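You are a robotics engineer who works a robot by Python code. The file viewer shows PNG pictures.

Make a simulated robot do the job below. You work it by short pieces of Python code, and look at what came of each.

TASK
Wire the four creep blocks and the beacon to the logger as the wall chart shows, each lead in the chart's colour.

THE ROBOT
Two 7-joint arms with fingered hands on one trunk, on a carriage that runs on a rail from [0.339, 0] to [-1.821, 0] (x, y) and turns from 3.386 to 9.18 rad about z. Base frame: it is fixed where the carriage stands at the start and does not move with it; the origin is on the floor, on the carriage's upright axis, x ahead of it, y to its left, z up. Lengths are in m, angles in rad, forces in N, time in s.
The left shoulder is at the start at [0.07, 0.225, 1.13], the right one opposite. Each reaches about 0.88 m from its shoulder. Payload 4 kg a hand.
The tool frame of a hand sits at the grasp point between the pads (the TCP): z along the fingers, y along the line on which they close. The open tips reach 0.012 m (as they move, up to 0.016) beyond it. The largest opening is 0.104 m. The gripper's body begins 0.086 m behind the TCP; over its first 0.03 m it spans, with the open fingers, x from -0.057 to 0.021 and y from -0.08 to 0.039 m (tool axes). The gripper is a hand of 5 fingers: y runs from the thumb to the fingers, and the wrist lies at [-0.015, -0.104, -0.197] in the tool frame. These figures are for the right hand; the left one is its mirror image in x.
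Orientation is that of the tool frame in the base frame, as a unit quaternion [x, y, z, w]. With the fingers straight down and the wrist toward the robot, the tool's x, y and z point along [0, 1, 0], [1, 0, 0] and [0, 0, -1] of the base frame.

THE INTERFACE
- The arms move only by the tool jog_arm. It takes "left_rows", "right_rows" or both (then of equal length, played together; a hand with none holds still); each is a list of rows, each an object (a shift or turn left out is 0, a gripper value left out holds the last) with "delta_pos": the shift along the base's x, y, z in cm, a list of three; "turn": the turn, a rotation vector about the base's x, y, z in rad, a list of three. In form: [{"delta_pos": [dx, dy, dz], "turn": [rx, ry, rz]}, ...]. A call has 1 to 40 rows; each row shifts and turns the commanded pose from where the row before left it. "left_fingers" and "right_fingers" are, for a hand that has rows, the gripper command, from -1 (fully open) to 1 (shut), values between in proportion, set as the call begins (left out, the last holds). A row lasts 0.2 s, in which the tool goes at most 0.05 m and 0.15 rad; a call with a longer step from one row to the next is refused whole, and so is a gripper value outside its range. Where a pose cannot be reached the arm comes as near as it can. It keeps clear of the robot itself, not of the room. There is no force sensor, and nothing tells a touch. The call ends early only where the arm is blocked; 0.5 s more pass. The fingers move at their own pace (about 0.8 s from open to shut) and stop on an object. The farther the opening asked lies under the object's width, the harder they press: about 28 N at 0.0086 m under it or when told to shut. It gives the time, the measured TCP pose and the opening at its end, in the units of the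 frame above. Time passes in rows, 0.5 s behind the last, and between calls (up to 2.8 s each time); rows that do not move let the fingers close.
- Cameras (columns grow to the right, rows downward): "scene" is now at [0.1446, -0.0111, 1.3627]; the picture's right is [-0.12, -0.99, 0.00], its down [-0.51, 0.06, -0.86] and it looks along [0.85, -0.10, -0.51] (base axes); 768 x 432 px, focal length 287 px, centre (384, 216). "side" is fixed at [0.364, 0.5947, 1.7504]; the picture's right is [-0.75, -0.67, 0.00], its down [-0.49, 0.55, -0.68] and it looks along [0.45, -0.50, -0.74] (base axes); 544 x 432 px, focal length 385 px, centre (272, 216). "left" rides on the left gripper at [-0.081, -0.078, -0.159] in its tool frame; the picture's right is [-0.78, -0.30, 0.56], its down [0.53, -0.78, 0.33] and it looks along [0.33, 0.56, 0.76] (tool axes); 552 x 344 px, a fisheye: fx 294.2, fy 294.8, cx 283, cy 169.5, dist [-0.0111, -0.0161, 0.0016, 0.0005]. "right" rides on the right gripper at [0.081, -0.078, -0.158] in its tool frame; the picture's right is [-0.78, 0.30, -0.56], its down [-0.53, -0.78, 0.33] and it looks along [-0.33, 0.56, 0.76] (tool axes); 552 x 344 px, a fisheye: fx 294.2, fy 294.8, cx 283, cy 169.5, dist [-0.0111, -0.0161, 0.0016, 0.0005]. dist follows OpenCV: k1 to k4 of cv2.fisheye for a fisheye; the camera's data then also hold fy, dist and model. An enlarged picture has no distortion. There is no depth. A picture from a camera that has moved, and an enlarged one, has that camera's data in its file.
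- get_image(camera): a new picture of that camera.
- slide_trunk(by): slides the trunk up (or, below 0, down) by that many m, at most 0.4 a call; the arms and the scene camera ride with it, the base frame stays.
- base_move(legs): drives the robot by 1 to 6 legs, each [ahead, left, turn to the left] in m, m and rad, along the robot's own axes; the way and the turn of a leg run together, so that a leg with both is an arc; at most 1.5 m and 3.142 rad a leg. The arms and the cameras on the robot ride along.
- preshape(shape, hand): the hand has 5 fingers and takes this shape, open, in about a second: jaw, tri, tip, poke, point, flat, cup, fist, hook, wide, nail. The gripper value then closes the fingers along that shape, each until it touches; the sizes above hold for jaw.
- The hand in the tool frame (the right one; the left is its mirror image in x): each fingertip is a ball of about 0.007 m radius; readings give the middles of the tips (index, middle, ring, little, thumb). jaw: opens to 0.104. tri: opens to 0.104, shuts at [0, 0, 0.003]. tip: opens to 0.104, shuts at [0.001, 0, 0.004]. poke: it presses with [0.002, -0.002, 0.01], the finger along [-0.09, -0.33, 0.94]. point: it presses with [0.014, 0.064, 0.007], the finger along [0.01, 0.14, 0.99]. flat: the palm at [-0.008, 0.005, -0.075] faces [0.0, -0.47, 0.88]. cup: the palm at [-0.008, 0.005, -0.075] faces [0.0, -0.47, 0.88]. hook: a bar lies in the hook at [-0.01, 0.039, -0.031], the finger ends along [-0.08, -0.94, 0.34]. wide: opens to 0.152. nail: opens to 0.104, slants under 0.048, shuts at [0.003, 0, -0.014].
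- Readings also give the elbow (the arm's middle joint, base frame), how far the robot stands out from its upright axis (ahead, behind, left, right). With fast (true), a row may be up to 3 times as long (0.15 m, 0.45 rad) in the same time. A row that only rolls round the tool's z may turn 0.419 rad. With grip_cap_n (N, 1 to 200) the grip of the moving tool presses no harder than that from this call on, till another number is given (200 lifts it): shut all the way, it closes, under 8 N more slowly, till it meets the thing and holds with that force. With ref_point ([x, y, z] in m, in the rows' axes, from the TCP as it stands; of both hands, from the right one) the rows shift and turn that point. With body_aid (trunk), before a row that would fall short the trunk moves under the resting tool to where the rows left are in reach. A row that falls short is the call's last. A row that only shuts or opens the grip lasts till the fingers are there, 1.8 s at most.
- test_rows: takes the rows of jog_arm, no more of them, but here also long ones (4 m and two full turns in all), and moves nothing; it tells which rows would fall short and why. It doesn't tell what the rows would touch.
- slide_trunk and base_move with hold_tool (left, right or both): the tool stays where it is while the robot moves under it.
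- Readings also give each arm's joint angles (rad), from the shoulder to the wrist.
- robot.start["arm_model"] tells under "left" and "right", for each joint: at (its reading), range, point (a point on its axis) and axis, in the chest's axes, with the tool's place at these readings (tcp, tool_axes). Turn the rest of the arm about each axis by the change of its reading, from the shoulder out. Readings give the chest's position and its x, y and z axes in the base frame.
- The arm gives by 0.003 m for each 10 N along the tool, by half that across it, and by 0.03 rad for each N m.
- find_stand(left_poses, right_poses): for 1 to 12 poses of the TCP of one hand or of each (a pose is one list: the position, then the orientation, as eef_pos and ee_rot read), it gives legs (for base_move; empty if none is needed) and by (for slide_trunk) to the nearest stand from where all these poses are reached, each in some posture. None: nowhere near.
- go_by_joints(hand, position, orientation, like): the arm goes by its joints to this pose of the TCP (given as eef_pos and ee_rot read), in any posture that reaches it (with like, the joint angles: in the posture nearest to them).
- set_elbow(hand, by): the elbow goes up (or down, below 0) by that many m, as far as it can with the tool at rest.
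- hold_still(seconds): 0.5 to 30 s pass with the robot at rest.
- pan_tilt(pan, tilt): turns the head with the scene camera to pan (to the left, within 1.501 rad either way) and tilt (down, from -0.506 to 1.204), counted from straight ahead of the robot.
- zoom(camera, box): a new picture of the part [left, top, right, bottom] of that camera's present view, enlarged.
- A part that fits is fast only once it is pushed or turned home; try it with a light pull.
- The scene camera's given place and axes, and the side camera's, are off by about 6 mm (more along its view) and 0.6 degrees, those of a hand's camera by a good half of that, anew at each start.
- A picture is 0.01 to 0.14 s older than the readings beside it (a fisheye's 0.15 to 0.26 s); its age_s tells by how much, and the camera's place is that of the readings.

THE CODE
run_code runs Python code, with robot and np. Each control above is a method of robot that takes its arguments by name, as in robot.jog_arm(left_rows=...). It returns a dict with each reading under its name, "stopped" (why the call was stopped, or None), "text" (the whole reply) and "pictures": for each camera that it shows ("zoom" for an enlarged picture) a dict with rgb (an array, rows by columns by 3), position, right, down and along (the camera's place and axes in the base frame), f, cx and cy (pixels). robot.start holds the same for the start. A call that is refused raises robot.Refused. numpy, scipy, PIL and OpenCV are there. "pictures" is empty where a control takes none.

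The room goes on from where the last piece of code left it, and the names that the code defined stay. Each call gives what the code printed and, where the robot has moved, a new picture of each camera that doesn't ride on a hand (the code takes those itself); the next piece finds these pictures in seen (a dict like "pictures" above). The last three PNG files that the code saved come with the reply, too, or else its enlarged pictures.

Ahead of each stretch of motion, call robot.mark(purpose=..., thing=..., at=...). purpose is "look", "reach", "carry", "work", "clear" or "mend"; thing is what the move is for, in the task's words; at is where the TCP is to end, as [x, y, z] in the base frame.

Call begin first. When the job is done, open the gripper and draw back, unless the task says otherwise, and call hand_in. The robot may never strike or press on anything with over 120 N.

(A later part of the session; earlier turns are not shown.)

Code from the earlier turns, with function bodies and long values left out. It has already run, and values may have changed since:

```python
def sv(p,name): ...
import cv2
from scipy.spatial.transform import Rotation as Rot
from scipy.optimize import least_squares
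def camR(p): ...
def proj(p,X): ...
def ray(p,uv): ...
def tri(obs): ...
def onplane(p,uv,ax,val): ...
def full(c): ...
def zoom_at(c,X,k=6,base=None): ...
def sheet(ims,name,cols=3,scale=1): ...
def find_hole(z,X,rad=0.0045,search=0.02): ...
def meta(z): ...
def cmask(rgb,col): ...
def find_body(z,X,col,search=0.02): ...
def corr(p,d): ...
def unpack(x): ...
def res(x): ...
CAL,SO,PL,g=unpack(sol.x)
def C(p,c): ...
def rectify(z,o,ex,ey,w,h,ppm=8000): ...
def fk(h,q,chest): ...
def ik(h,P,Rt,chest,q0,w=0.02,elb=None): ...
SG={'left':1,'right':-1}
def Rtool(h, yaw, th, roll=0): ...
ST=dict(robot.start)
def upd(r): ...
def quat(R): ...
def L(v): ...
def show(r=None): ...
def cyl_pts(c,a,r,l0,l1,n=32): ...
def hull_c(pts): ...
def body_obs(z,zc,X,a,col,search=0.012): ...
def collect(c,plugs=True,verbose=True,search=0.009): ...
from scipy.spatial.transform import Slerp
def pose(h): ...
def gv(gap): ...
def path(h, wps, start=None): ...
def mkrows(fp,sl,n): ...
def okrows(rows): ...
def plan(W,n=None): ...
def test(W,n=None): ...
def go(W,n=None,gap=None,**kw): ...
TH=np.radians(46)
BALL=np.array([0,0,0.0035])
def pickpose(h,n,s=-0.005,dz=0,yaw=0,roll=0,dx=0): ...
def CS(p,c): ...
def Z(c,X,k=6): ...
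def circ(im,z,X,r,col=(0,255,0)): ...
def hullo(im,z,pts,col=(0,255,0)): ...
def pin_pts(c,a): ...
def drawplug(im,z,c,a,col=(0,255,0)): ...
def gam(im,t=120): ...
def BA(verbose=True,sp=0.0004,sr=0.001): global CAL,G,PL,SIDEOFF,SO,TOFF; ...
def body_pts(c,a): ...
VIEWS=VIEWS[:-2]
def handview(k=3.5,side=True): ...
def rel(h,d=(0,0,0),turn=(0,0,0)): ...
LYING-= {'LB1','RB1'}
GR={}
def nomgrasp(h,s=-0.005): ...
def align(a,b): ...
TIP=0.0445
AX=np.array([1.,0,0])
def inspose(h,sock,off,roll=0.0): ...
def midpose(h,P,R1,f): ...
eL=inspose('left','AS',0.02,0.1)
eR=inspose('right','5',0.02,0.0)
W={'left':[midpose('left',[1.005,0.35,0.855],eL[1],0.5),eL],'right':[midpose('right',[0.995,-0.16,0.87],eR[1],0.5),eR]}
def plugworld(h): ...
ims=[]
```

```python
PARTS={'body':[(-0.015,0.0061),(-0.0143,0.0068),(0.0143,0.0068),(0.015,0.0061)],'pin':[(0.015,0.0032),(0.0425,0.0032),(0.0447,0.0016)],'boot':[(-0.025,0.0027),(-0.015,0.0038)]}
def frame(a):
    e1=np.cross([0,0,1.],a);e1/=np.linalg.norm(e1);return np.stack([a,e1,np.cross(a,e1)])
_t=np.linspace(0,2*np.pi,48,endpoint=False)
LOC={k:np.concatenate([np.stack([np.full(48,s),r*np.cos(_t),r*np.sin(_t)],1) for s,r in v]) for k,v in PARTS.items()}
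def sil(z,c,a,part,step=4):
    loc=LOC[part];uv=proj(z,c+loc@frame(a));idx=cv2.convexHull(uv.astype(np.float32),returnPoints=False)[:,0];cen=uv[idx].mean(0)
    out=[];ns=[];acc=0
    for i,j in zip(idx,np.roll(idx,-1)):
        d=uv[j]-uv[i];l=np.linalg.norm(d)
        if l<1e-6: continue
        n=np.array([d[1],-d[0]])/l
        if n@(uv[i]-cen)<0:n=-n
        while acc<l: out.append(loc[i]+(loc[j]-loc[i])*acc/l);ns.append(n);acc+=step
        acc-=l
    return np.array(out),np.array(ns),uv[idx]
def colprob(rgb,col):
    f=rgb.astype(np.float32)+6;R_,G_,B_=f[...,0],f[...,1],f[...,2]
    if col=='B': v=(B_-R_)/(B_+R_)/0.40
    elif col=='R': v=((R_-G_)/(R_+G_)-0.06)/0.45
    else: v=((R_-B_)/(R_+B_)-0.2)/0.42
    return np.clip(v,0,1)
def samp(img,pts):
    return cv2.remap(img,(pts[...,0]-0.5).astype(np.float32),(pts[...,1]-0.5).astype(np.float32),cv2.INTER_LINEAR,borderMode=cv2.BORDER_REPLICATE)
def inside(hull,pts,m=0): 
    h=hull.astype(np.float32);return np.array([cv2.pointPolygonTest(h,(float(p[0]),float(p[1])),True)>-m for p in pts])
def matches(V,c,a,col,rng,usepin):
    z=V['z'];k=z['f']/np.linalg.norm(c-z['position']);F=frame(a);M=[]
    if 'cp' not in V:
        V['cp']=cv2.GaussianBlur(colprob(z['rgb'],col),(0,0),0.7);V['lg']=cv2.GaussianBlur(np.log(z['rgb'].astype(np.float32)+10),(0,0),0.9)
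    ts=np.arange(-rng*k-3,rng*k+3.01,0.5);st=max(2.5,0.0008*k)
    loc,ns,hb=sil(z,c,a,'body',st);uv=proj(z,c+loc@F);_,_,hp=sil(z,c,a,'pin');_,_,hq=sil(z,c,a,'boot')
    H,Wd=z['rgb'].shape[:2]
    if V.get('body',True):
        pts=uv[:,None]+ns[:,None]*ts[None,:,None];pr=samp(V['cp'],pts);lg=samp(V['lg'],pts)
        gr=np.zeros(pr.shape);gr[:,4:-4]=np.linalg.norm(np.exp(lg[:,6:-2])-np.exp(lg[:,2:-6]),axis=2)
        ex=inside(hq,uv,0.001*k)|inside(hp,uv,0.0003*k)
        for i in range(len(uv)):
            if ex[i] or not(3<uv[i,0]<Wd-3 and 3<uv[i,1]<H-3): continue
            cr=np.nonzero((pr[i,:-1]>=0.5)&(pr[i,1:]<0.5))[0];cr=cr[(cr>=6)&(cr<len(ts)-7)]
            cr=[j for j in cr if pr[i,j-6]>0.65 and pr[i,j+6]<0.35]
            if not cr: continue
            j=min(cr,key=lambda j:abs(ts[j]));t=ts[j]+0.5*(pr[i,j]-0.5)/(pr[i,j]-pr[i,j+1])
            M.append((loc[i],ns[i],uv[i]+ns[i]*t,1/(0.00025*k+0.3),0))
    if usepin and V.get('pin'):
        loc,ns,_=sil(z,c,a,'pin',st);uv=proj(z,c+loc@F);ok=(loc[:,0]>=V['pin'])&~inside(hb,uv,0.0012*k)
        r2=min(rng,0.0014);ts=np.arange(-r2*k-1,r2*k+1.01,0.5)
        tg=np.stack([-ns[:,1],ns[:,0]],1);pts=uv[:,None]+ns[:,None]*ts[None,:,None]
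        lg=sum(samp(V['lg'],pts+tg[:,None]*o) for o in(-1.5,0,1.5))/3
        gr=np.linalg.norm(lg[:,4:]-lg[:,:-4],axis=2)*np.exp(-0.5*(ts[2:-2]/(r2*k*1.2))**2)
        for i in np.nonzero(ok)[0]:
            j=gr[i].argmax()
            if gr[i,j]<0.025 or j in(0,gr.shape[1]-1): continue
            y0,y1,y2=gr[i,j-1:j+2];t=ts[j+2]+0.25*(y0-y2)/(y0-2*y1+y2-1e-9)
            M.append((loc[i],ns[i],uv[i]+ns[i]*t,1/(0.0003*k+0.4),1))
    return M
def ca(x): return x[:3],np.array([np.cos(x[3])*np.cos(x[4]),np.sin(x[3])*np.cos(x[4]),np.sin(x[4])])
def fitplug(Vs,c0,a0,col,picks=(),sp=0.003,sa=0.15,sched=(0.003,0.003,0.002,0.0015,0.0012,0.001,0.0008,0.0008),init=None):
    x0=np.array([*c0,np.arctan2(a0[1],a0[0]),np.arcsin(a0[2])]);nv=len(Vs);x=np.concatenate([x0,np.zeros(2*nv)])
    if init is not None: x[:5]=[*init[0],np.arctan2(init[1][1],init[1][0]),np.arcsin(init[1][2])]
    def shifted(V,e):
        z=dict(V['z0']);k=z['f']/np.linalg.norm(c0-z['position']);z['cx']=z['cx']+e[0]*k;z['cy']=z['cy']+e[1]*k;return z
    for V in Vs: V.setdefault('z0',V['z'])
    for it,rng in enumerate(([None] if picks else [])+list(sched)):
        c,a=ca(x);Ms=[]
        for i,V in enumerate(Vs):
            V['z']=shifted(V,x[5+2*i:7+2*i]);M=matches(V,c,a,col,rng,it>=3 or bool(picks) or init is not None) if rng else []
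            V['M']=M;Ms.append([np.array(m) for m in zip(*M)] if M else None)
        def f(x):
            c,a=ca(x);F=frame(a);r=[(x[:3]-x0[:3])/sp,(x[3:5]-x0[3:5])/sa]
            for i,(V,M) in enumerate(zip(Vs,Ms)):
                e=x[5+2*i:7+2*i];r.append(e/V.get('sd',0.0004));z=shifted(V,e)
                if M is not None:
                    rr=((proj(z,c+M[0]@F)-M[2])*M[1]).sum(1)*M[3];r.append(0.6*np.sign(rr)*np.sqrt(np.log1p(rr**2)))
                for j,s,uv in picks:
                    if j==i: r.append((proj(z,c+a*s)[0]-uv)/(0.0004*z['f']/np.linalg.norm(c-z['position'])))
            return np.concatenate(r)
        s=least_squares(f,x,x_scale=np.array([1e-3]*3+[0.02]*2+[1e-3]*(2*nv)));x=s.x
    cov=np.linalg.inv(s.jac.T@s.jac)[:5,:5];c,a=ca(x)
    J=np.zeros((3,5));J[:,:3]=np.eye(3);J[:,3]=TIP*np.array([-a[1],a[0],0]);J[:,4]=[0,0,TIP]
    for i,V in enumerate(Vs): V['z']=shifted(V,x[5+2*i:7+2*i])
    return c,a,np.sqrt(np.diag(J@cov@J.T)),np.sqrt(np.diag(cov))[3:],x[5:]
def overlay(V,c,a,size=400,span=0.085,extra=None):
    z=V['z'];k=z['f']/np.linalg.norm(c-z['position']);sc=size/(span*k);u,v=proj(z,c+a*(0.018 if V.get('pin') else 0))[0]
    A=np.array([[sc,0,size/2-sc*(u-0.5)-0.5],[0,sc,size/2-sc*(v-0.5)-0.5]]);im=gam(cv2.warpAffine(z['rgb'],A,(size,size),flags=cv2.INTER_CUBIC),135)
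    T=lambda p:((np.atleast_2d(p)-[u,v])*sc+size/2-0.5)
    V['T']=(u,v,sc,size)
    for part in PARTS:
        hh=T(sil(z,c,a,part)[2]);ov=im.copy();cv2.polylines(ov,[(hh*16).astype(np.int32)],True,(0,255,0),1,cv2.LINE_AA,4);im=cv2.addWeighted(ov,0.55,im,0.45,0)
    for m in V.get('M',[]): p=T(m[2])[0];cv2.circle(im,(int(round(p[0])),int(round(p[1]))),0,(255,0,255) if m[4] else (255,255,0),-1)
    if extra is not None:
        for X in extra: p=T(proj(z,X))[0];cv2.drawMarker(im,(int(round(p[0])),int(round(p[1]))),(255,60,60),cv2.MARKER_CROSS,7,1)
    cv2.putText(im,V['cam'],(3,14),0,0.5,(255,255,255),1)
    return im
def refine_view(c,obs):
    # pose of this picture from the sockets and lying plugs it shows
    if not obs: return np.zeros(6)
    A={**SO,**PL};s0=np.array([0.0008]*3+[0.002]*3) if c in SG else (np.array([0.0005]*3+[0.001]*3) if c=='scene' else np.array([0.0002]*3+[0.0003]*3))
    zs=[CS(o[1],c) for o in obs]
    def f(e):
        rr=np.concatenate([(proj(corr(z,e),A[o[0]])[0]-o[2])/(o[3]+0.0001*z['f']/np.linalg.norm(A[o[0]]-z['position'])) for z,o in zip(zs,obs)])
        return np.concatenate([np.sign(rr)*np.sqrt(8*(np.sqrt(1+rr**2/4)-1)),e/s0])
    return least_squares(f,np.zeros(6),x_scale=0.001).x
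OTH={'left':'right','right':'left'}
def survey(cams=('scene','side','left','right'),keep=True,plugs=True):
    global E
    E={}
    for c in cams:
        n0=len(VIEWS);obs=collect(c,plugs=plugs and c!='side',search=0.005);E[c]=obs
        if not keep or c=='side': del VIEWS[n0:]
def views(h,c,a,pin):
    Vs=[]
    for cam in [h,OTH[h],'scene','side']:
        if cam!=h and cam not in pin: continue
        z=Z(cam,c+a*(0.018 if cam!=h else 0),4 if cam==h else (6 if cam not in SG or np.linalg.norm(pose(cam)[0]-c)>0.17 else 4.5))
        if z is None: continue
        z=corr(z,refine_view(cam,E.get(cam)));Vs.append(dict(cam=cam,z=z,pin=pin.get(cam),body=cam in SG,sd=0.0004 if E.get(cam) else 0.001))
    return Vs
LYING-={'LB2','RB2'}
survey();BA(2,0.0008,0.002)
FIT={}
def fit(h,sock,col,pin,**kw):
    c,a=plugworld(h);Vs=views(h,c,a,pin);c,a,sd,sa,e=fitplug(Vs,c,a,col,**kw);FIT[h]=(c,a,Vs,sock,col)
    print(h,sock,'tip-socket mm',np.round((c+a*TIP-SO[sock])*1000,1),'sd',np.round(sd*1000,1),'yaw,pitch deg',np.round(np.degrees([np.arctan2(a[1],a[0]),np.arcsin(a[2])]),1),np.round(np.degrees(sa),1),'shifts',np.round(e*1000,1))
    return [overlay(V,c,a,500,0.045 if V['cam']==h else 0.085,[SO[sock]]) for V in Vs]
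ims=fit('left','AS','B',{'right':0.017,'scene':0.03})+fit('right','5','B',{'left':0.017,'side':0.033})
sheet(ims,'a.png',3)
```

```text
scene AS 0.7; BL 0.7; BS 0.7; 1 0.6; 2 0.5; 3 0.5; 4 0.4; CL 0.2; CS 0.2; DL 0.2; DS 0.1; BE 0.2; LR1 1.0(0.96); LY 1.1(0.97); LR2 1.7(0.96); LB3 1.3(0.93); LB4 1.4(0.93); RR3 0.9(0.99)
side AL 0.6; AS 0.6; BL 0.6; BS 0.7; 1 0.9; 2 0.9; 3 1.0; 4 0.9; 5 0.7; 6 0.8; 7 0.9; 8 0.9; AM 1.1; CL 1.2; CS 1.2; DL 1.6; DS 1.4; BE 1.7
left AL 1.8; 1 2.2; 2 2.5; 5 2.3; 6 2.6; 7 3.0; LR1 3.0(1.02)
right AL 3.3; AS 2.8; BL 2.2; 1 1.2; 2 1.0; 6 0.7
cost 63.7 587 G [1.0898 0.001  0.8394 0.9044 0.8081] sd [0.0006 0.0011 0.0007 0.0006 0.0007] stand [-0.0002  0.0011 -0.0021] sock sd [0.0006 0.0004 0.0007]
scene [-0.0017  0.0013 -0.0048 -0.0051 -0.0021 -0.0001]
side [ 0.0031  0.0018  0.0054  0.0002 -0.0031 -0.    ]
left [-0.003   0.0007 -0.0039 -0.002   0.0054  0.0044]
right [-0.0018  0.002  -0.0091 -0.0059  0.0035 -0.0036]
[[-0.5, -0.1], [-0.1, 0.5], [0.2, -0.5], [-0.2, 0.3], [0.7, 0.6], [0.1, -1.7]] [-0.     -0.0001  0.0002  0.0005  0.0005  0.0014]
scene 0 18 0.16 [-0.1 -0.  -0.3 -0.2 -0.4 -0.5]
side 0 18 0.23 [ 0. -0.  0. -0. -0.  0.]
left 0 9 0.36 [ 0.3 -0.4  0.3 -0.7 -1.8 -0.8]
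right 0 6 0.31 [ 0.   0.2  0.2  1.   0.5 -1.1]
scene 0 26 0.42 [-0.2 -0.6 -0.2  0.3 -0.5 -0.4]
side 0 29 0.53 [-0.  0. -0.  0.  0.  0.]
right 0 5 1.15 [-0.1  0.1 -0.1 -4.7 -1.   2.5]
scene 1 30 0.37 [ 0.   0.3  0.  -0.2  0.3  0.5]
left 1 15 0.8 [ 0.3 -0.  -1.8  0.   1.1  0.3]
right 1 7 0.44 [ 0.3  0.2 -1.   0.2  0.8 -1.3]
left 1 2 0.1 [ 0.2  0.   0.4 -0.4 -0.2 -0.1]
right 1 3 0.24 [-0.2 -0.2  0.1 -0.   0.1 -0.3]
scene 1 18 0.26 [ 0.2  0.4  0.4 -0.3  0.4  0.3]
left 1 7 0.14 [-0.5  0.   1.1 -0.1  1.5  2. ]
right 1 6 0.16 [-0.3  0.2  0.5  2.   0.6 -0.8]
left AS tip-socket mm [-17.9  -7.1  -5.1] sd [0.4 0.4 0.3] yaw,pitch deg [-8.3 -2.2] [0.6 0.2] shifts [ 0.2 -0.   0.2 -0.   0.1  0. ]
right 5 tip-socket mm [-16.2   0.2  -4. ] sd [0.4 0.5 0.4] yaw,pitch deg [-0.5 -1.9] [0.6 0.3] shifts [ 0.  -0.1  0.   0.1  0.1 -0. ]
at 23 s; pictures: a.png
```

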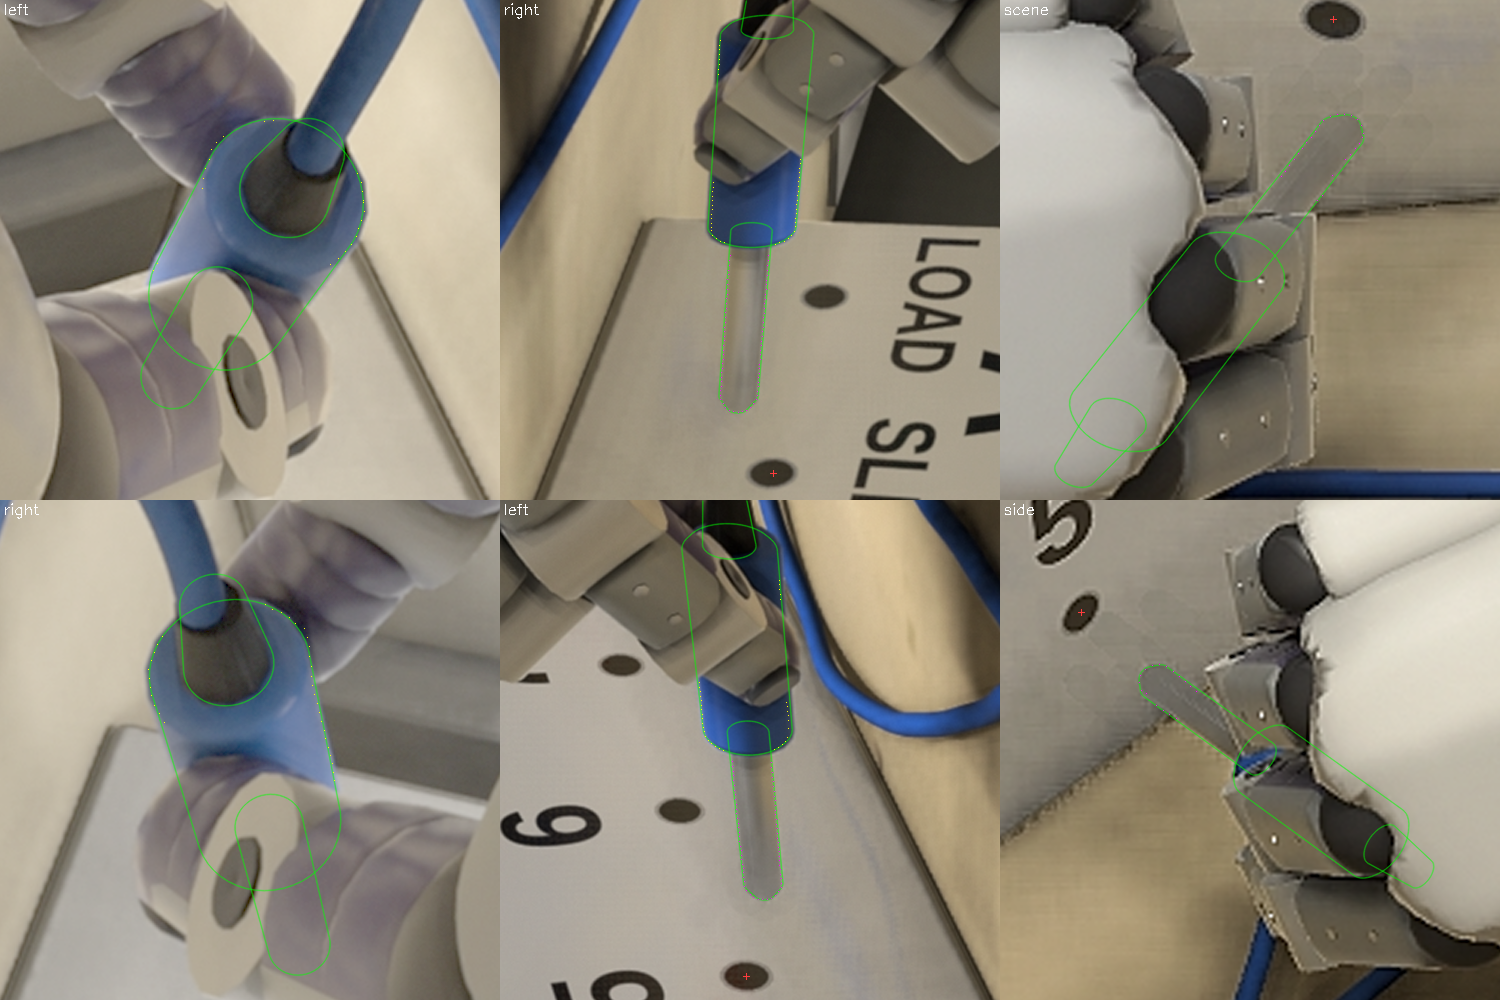

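```python
def keepgrasp(h):
    c,a=FIT[h][:2];P,R=pose(h);GR[h]=(R.T@(c-P),R.T@a)
def lined(h,off,dyz=(0,0)):
    c,a,_,sock,_=FIT[h];P,R=pose(h);Q=align(a,AX);c2=SO[sock]-AX*(off+TIP)+[0,dyz[0],dyz[1]]
    return c2+Q@(P-c),Q@R
for h in SG: keepgrasp(h)
print(GR)
W={h:[lined(h,0.004)] for h in SG}
robot.mark(purpose='carry',thing='first blue lead to A SLIP and logger 5',at=L(W['left'][-1][0]))
r=go(W,n=4)
survey(keep=False,plugs=False)
ims=fit('left','AS','B',{'right':0.017,'scene':0.03},sp=0.0015,sa=0.04)+fit('right','5','B',{'left':0.017,'side':0.033},sp=0.0015,sa=0.04)
sheet(ims,'a.png',3)
```

```text
{'left': (array([0.0028, 0.0009, 0.0111]), array([0.6682, 0.153 , 0.7281])), 'right': (array([-0.003 ,  0.0015,  0.0109]), array([-0.6704, -0.0102,  0.742 ]))}
left err mm [-1.8105 -0.329  -0.0966] mrad [ 1.3 -0.  -0.3] gap 0.0044 elb [0.5861, 0.5081, 1.0835]
right err mm [-2.5327  1.2789  0.3096] mrad [ 2.2  4.4 -3.7] gap 0.011 elb [0.7224, -0.2595, 1.0273]
t 23.8 out [0.713, 2.373, 0.574, 0.326] chest [0.3322, -0.0001, 1.1282]
scene BL 0.5; BS 0.5; 1 0.3; 2 0.3; 3 0.4; 4 0.3; CL 0.2; CS 0.2; DL 0.4; DS 0.2; BE 0.2
side AL 1.0; AS 1.0; BL 0.9; BS 0.7; 1 0.6; 2 0.4; 3 0.5; 4 0.5; 5 0.5; 7 0.6; 8 0.5; AM 0.5; CL 0.5; CS 0.7; DL 0.9; DS 0.7; BE 0.9
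left AL 1.7; BS 1.3; 1 1.6; 2 1.8; 5 1.6; 6 1.8
right AS 1.6; BL 1.4; 1 1.1; 2 1.3; 6 1.2
left AS tip-socket mm [-4.6  0.3 -0.7] sd [0.4 0.4 0.3] yaw,pitch deg [ 0.1 -0.2] [0.5 0.3] shifts [ 0.2 -0.1  0.2  0.2 -0.1  0. ]
right 5 tip-socket mm [-6.9  0.3 -0.8] sd [0.4 0.4 0.3] yaw,pitch deg [-0.1 -0.2] [0.5 0.2] shifts [-0.1  0.  -0.1 -0.1 -0.1  0. ]
at 24 s; pictures: scene, side, a.png
```

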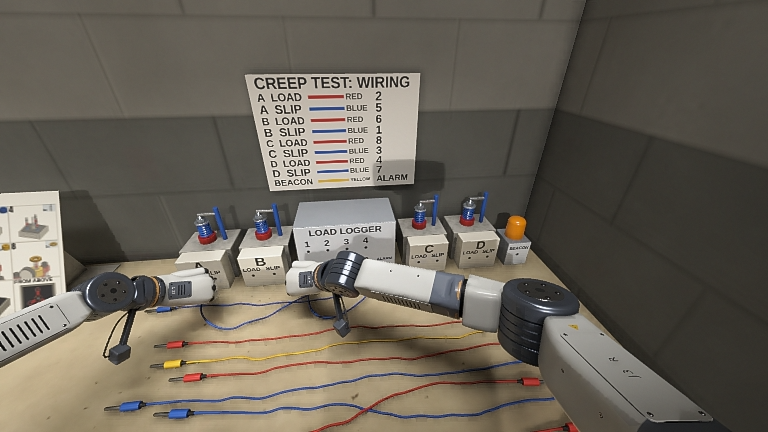

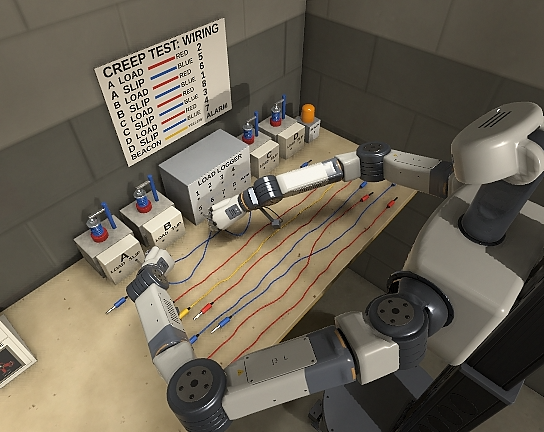

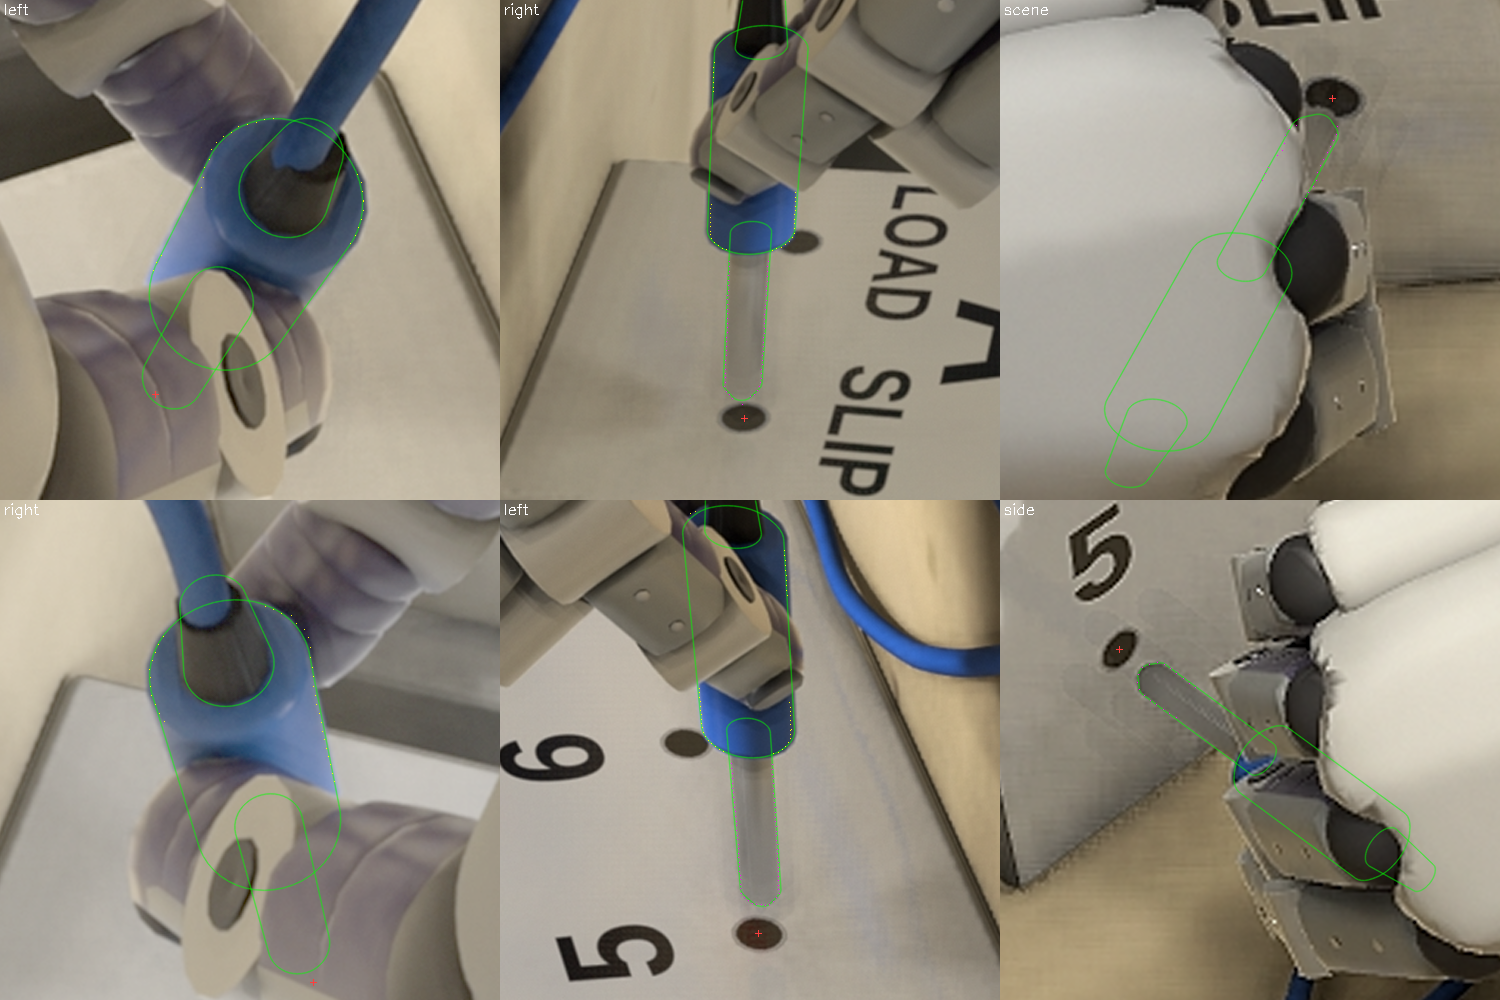

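```python
W={h:[lined(h,-0.001)+(1.0,),lined(h,-0.016)] for h in SG}
robot.mark(purpose='work',thing='first blue lead into A SLIP and logger 5',at=L(W['left'][-1][0]))
r=go(W,n=6)
def look(k=6,name='a.png'):
    ims=[]
    for h in SG:
        sock=FIT[h][3];X=SO[sock]-AX*0.018
        for cam in [h,OTH[h],'side']:
            z=Z(cam,X,4 if cam==h else k)
            if z is None: ims.append(np.zeros((432,432,3),np.uint8));continue
            im=gam(z['rgb']);H,Wd=im.shape[:2];u,v=proj(z,X)[0].astype(int);u=np.clip(u,216,Wd-216);v=np.clip(v,216,H-216);ims.append(im[v-216:v+216,u-216:u+216])
    sheet(ims,name,3,1.15)
look();print(ST['left_fingertips'],ST['right_fingertips'])
```

```text
left err mm [-2.3202  0.461   1.1239] mrad [ 6.5 -1.4 -1.9] gap 0.0043 elb [0.5957, 0.4995, 1.0741]
right err mm [-0.7975  0.2339 -0.0725] mrad [-1.4 -3.2  5.7] gap 0.0109 elb [0.7267, -0.2516, 1.0376]
t 25.5 out [0.734, 2.373, 0.565, 0.314] chest [0.3297, 0.0001, 1.1275]
[[-0.0008, 0.0092, 0.0043], [0.0081, -0.0023, -0.0587], [0.0244, -0.0037, -0.0649], [0.0369, -0.0057, -0.0714], [0.0038, -0.0116, 0.0034]] [[0.0007, 0.0108, 0.0027], [-0.0091, -0.0015, -0.0592], [-0.0252, -0.004, -0.0663], [-0.0368, -0.0056, -0.0706], [0.002, -0.0126, 0.0025]]
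at 26 s; pictures: scene, side, a.png
```

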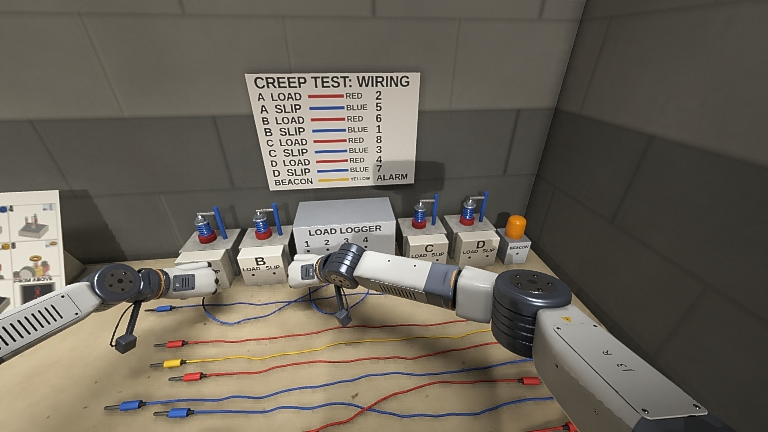

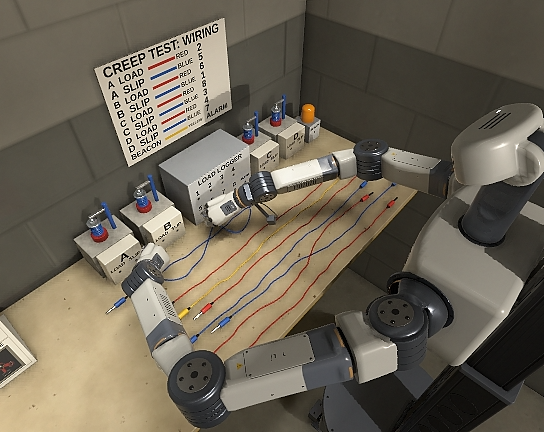

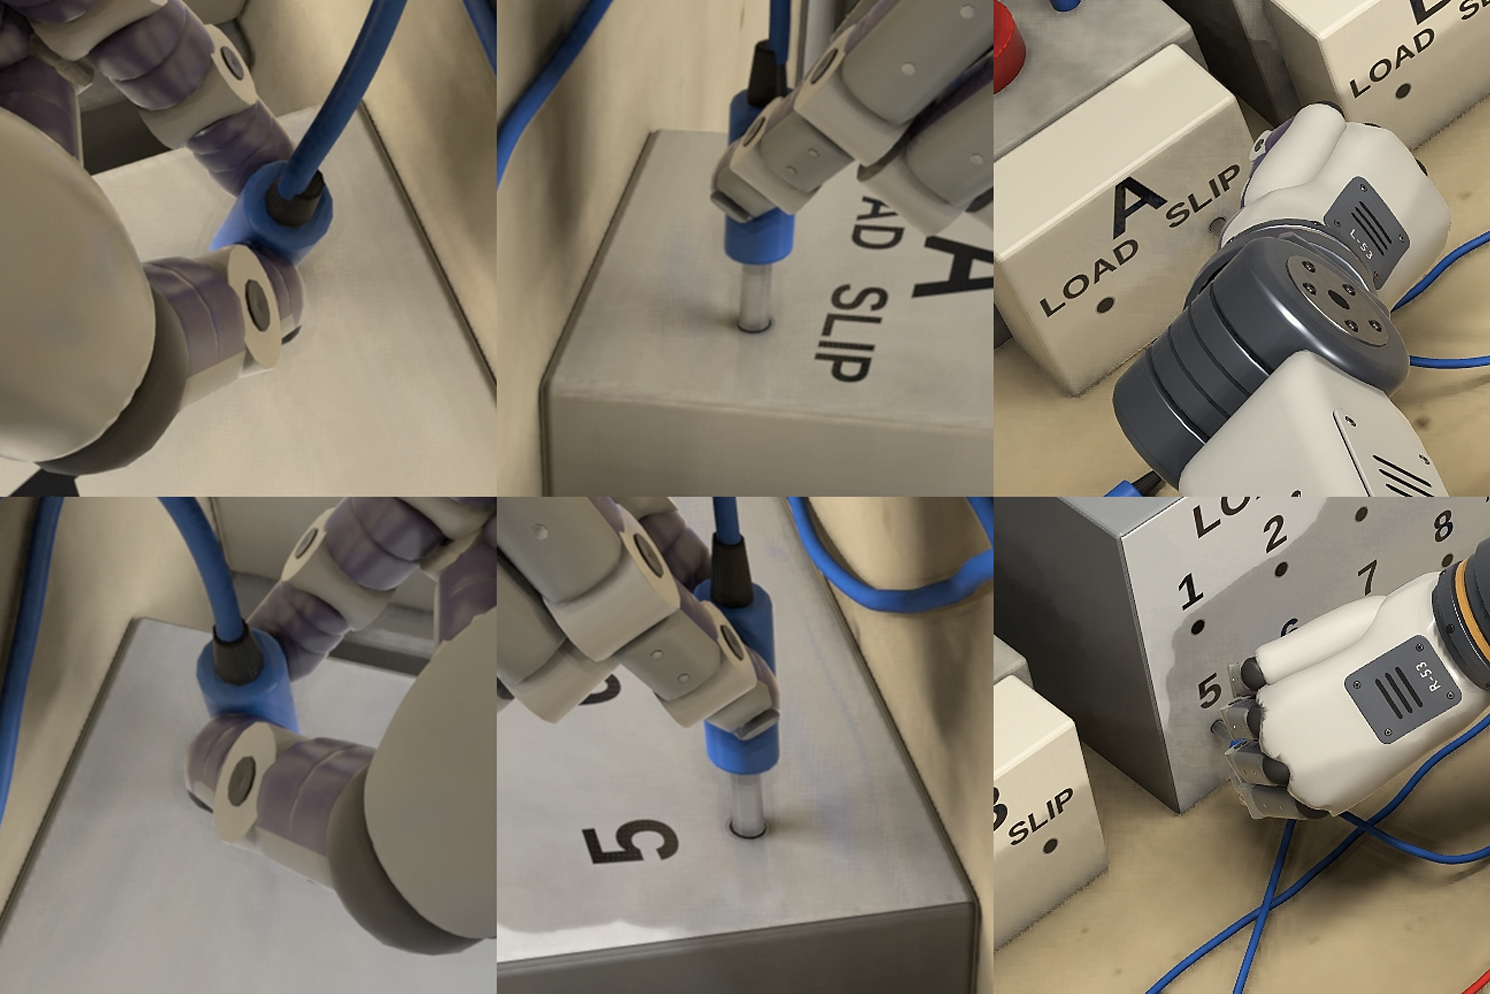

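```python
def depthfit(h,draw=True):
    _,_,_,sock,col=FIT[h];c,a=plugworld(h);c=np.array([c[0],SO[sock][1],SO[sock][2]]);Vs=views(h,c,AX,{OTH[h]:None})
    c,a,sd,sa,e=fitplug(Vs,c,AX,col,sp=np.array([0.004,0.0006,0.0006]),sa=0.02);gap=SO[sock][0]-c[0]-0.015
    print(h,sock,'body to panel mm',round(gap*1000,1),'sd',round(sd[0]*1000,1),'yaw,pitch',np.round(np.degrees([np.arctan2(a[1],a[0]),np.arcsin(a[2])]),1))
    return gap,[overlay(V,c,a,400,0.045 if V['cam']==h else 0.07,[SO[sock]]) for V in Vs]
survey(keep=False,plugs=False)
D={h:depthfit(h) for h in SG}
W={h:[rel(h,(min(D[h][0],0.018)+0.003,0,0))] for h in SG}
robot.mark(purpose='work',thing='first blue lead into A SLIP and logger 5',at=L(W['left'][-1][0]))
r=go(W,n=6)
survey(keep=False,plugs=False)
D={h:depthfit(h) for h in SG}
look();print(ST['left_fingertips'],ST['right_fingertips'])
```

```text
scene BL 0.5; BS 0.5; 1 0.4; 2 0.4; 4 0.3; CS 0.3; DL 0.3; DS 0.2; BE 0.3
side AL 1.0; BL 0.9; BS 0.7; 1 0.5; 2 0.4; 3 0.5; 4 0.5; 8 0.5; AM 0.5; CL 0.5; CS 0.7; DL 0.9; DS 0.8; BE 0.9
left AL 1.2; BL 0.6; BS 0.9; 1 1.5
right BL 2.9; BS 2.8; 2 3.1; 6 3.0
left AS body to panel mm 16.7 sd 0.5 yaw,pitch [-0.7 -0.2]
right 5 body to panel mm 15.3 sd 0.4 yaw,pitch [-0.2 -0. ]
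left err mm [ 1.1863 -1.4     4.4   ] mrad [-0.4 -6.4  1.5] gap 0.0014 elb [0.614, 0.4873, 1.066]
right err mm [-0.3265  1.3     7.6   ] mrad [ 4.5 -8.1 -0.2] gap 0.0095 elb [0.7311, -0.2356, 1.0428]
t 27.5 out [0.751, 2.373, 0.553, 0.301] chest [0.3288, -0.0014, 1.127]
scene BL 0.5; BS 0.5; DL 0.2; DS 0.4; BE 0.4
side AL 1.0; BL 0.9; BS 0.7; 1 0.6; 2 0.4; 3 0.5; 4 0.5; CS 0.7; DL 0.9; DS 0.7; BE 0.9
left AL 2.5; BL 1.3; BS 1.2; 1 1.3
right BL 2.1; BS 2.0; 2 2.3; 6 2.1
left AS body to panel mm 1.1 sd 0.6 yaw,pitch [-0.2  0.6]
right 5 body to panel mm 1.1 sd 0.6 yaw,pitch [-0.4  1.7]
[[-0.001, 0.0063, 0.0033], [0.0086, -0.0038, -0.0508], [0.0246, -0.0074, -0.0588], [0.036, -0.008, -0.065], [0.0034, -0.0025, 0.0016]] [[0.0025, 0.0061, 0.0017], [-0.0094, -0.0031, -0.0585], [-0.0253, -0.0044, -0.0654], [-0.0366, -0.0059, -0.0694], [0.0001, -0.004, 0.0]]
at 27 s; pictures: scene, side, a.png
```

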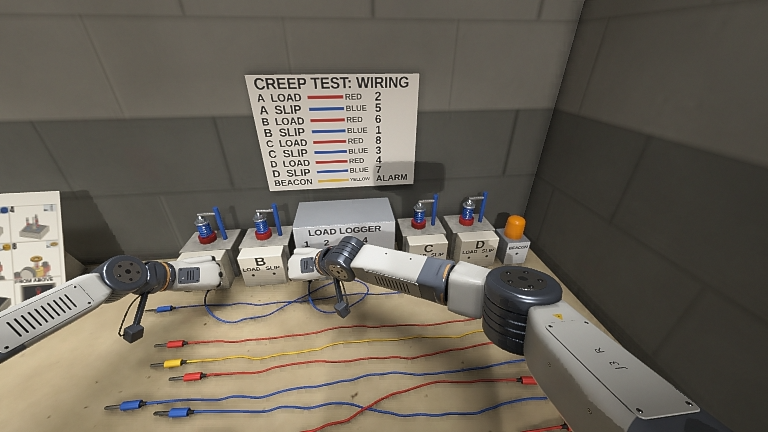

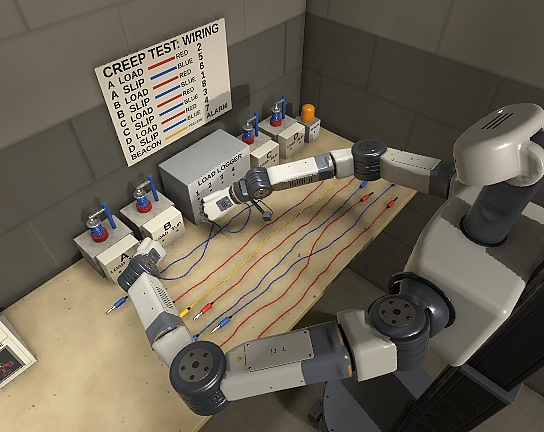

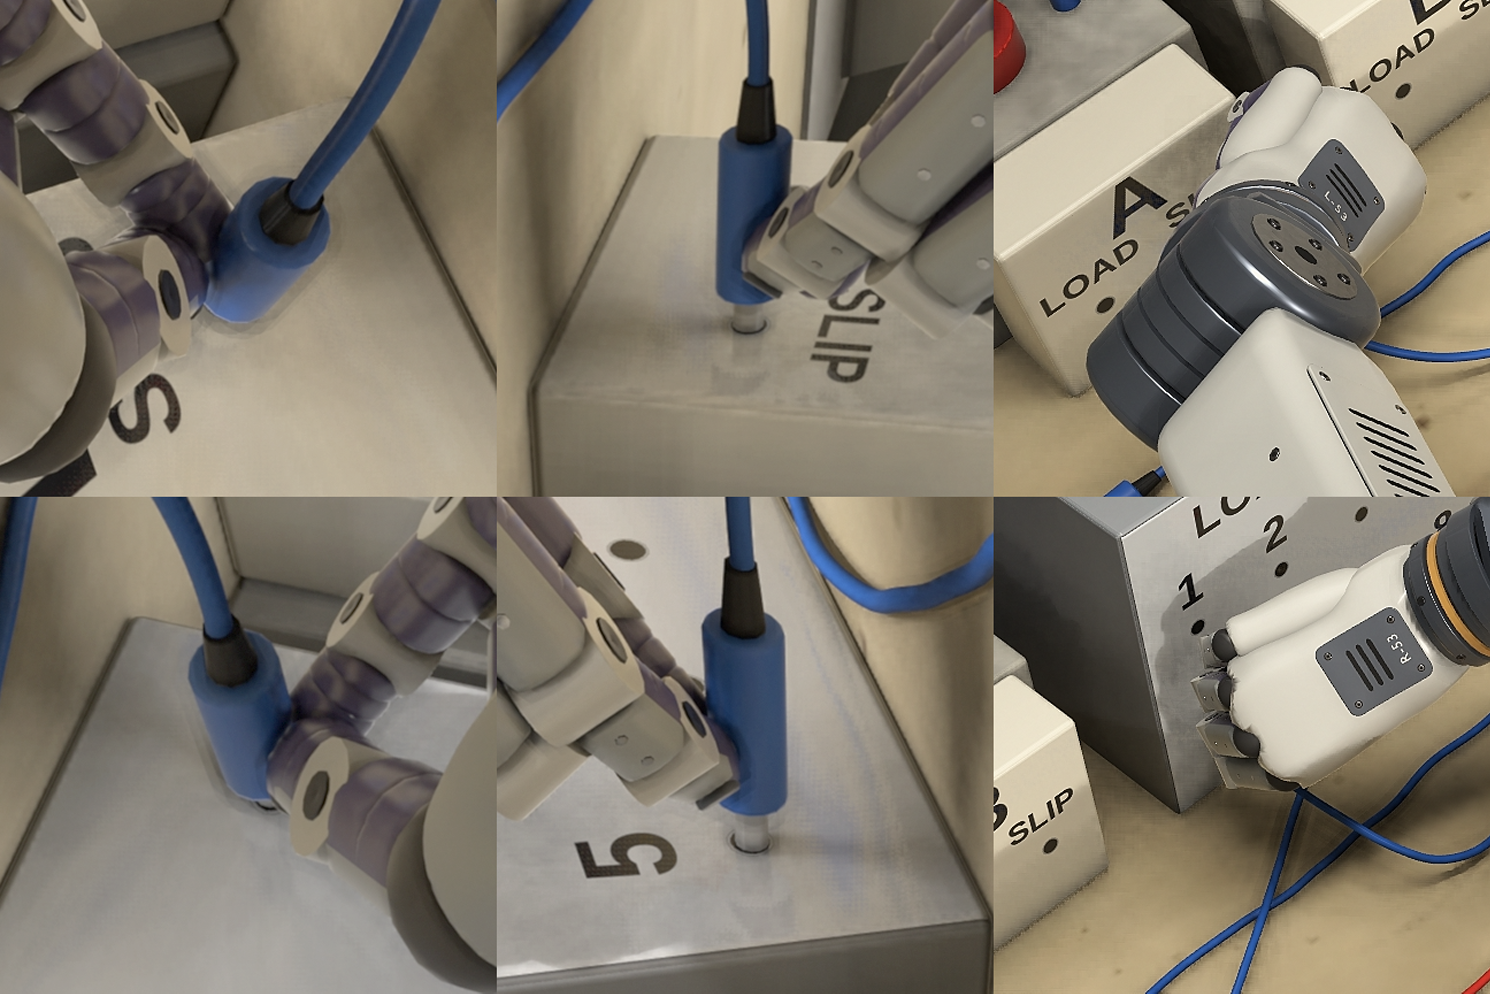

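```python
def depthfit(h,sock=None,col=None,cams=None,g0=None):
    if sock is None: sock,col=FIT[h][3:5]
    c=SO[sock]-AX*(0.015+0.008);Vs=[]
    for cam in (cams or [h,OTH[h]]):
        b=CS(full(cam),cam);d=np.linalg.norm(b['position']-c);z=Z(cam,c,4 if d<0.22 else 6)
        if z is None: continue
        Vs.append(dict(cam=cam,z=corr(z,refine_view(cam,E.get(cam))),sd=0.0004 if E.get(cam) else 0.001))
    if g0 is None:
        gs=np.arange(0,0.026,0.001);sc=[]
        for gg in gs:
            cc=SO[sock]-AX*(0.015+gg);t=0
            for V in Vs:
                z=V['z'];m=np.zeros(z['rgb'].shape[:2],np.uint8);cv2.fillConvexPoly(m,sil(z,cc,AX,'body')[2].astype(np.int32),1)
                V.setdefault('m',colprob(z['rgb'],col)>0.5);t+=V['m'][m>0].mean() if m.any() else 0
            sc.append(t)
        g0=gs[int(np.argmax(sc))]
    c=SO[sock]-AX*(0.015+g0)
    c,a,sd,sa,e=fitplug(Vs,c,AX,col,sp=np.array([0.004,0.0006,0.0006]),sa=0.02);gap=SO[sock][0]-c[0]-0.015
    print(h,sock,'body to panel mm',round(gap*1000,1),'sd',round(sd[0]*1000,1),'yaw,pitch',np.round(np.degrees([np.arctan2(a[1],a[0]),np.arcsin(a[2])]),1),'yz',np.round((c-SO[sock])[1:]*1000,1))
    return gap,[overlay(V,c,a,400,0.07,[SO[sock]]) for V in Vs]
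D={h:depthfit(h) for h in SG}
sheet(D['left'][1]+D['right'][1],'a.png',4)
show()
```

```text
left AS body to panel mm 7.5 sd 0.5 yaw,pitch [-0.6  0.6] yz [ 0.6 -0.2]
right 5 body to panel mm 9.1 sd 0.4 yaw,pitch [0.  1.8] yz [ 0.2 -0.7]
left tcp [1.0689 0.3555 0.8506] gap 0.0014 q [ 1.278  0.942 -1.487  1.194  2.03  -0.506 -1.868] elb [0.614  0.4873 1.066 ]
right tcp [1.0689 0.1105 0.8528] gap 0.0095 q [ 1.321  0.082 -1.569  1.005  1.117 -0.429 -0.784] elb [ 0.7311 -0.2356  1.0428]
t 27.5 out [0.751, 2.373, 0.553, 0.301] chest [0.3288, -0.0014, 1.127]
at 27 s; pictures: a.png
```

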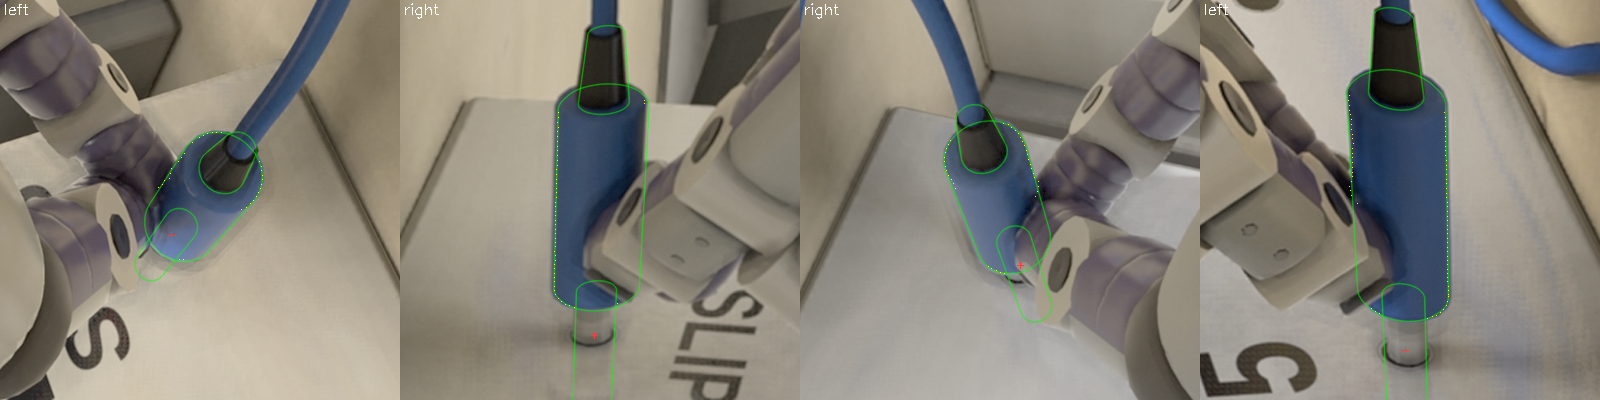

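```python
LAST={h:W[h][-1][:2] for h in SG}
def plan(W,n=None,start=None,pre=0,post=0):
    ps={h:path(h,w,(start or {}).get(h)) for h,w in W.items()}
    n=max(n or 1,int(np.ceil(max(p[2] for p in ps.values()))))
    while True:
        rows={h+'_rows':mkrows(p[0],p[1],n) for h,p in ps.items()}
        if all(okrows(r) for r in rows.values()): break
        n+=1
    z=dict(delta_pos=[0,0,0],turn=[0,0,0])
    return {k:[z]*pre+v+[z]*post for k,v in rows.items()}
def go(W,n=None,gap=None,start=None,pre=0,post=0,**kw):
    rows=plan(W,n,start,pre,post)
    if gap is not None:
        for h in W:
            gg=gap[h] if isinstance(gap,dict) else gap
            if gg is not None: rows[h+'_fingers']=gv(gg)
    r=upd(robot.jog_arm(**rows,**kw))
    for h in W:
        LAST[h]=W[h][-1][:2]
        P,R=pose(h);print(h,'err mm',np.round((P-W[h][-1][0])*1000,1),'mrad',np.round(Rot.from_matrix(R@W[h][-1][1].T).as_rotvec()*1000),'gap',ST[h+'_finger_gap'],'elb',ST[h+'_elbow'],'tips',ST[h+'_fingertips'][0],ST[h+'_fingertips'][4])
    print('t',ST['t'],'out',ST['stands out'],'chest',ST['chest position'])
    return r
def ballpose(h,sock,back,roll=0.0,dz=0.0):
    # fingertip middles on the socket's axis, 'back' before the panel
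    R=Rtool(h,0,TH,roll);return SO[sock]-AX*back+[0,0,dz]-R@BALL,R
W={'left':[ballpose('left','AS',0.0075+0.03+0.009,0.1)],'right':[ballpose('right','5',0.009+0.03+0.009)]}
robot.mark(purpose='mend',thing='plugs in A SLIP and logger 5',at=L(W['left'][-1][0]))
r=go(W,n=4,gap=0.021,start=dict(LAST),pre=2)
survey(keep=False,plugs=False)
D={h:depthfit(h) for h in SG}
look()
```

```text
left err mm [ 3.5 -0.1 -1.1] mrad [1. 3. 4.] gap 0.022 elb [0.6035, 0.4907, 1.0637] tips [0.0001, 0.0187, 0.0037] [-0.0007, -0.0189, 0.0034]
right err mm [3.2 0.4 0.7] mrad [-3. -3.  1.] gap 0.019 elb [0.7245, -0.256, 1.0359] tips [0.0, 0.0179, 0.004] [0.0, -0.0191, 0.0032]
t 29.7 out [0.726, 2.373, 0.562, 0.316] chest [0.3309, -0.0006, 1.1312]
scene BL 0.5; BS 0.5; 1 0.4; 2 0.3; 4 0.3; CS 0.2; DL 0.2; DS 0.2; BE 0.2
side BL 0.9; BS 0.7; 1 0.5; 2 0.4; 3 0.5; 4 0.5; 8 0.5; AM 0.5; CL 0.5; CS 0.8; DL 0.9; DS 0.7; BE 0.9
left AL 1.2; BS 1.3; 1 2.1; CL 2.3
right BL 1.9; 2 3.0; 6 2.8
left AS body to panel mm 7.1 sd 0.4 yaw,pitch [0.3 0.9] yz [ 0.3 -0.4]
right 5 body to panel mm 9.5 sd 0.4 yaw,pitch [-0.2  0.8] yz [-0.  -0.3]
at 30 s; pictures: scene, side, a.png
```

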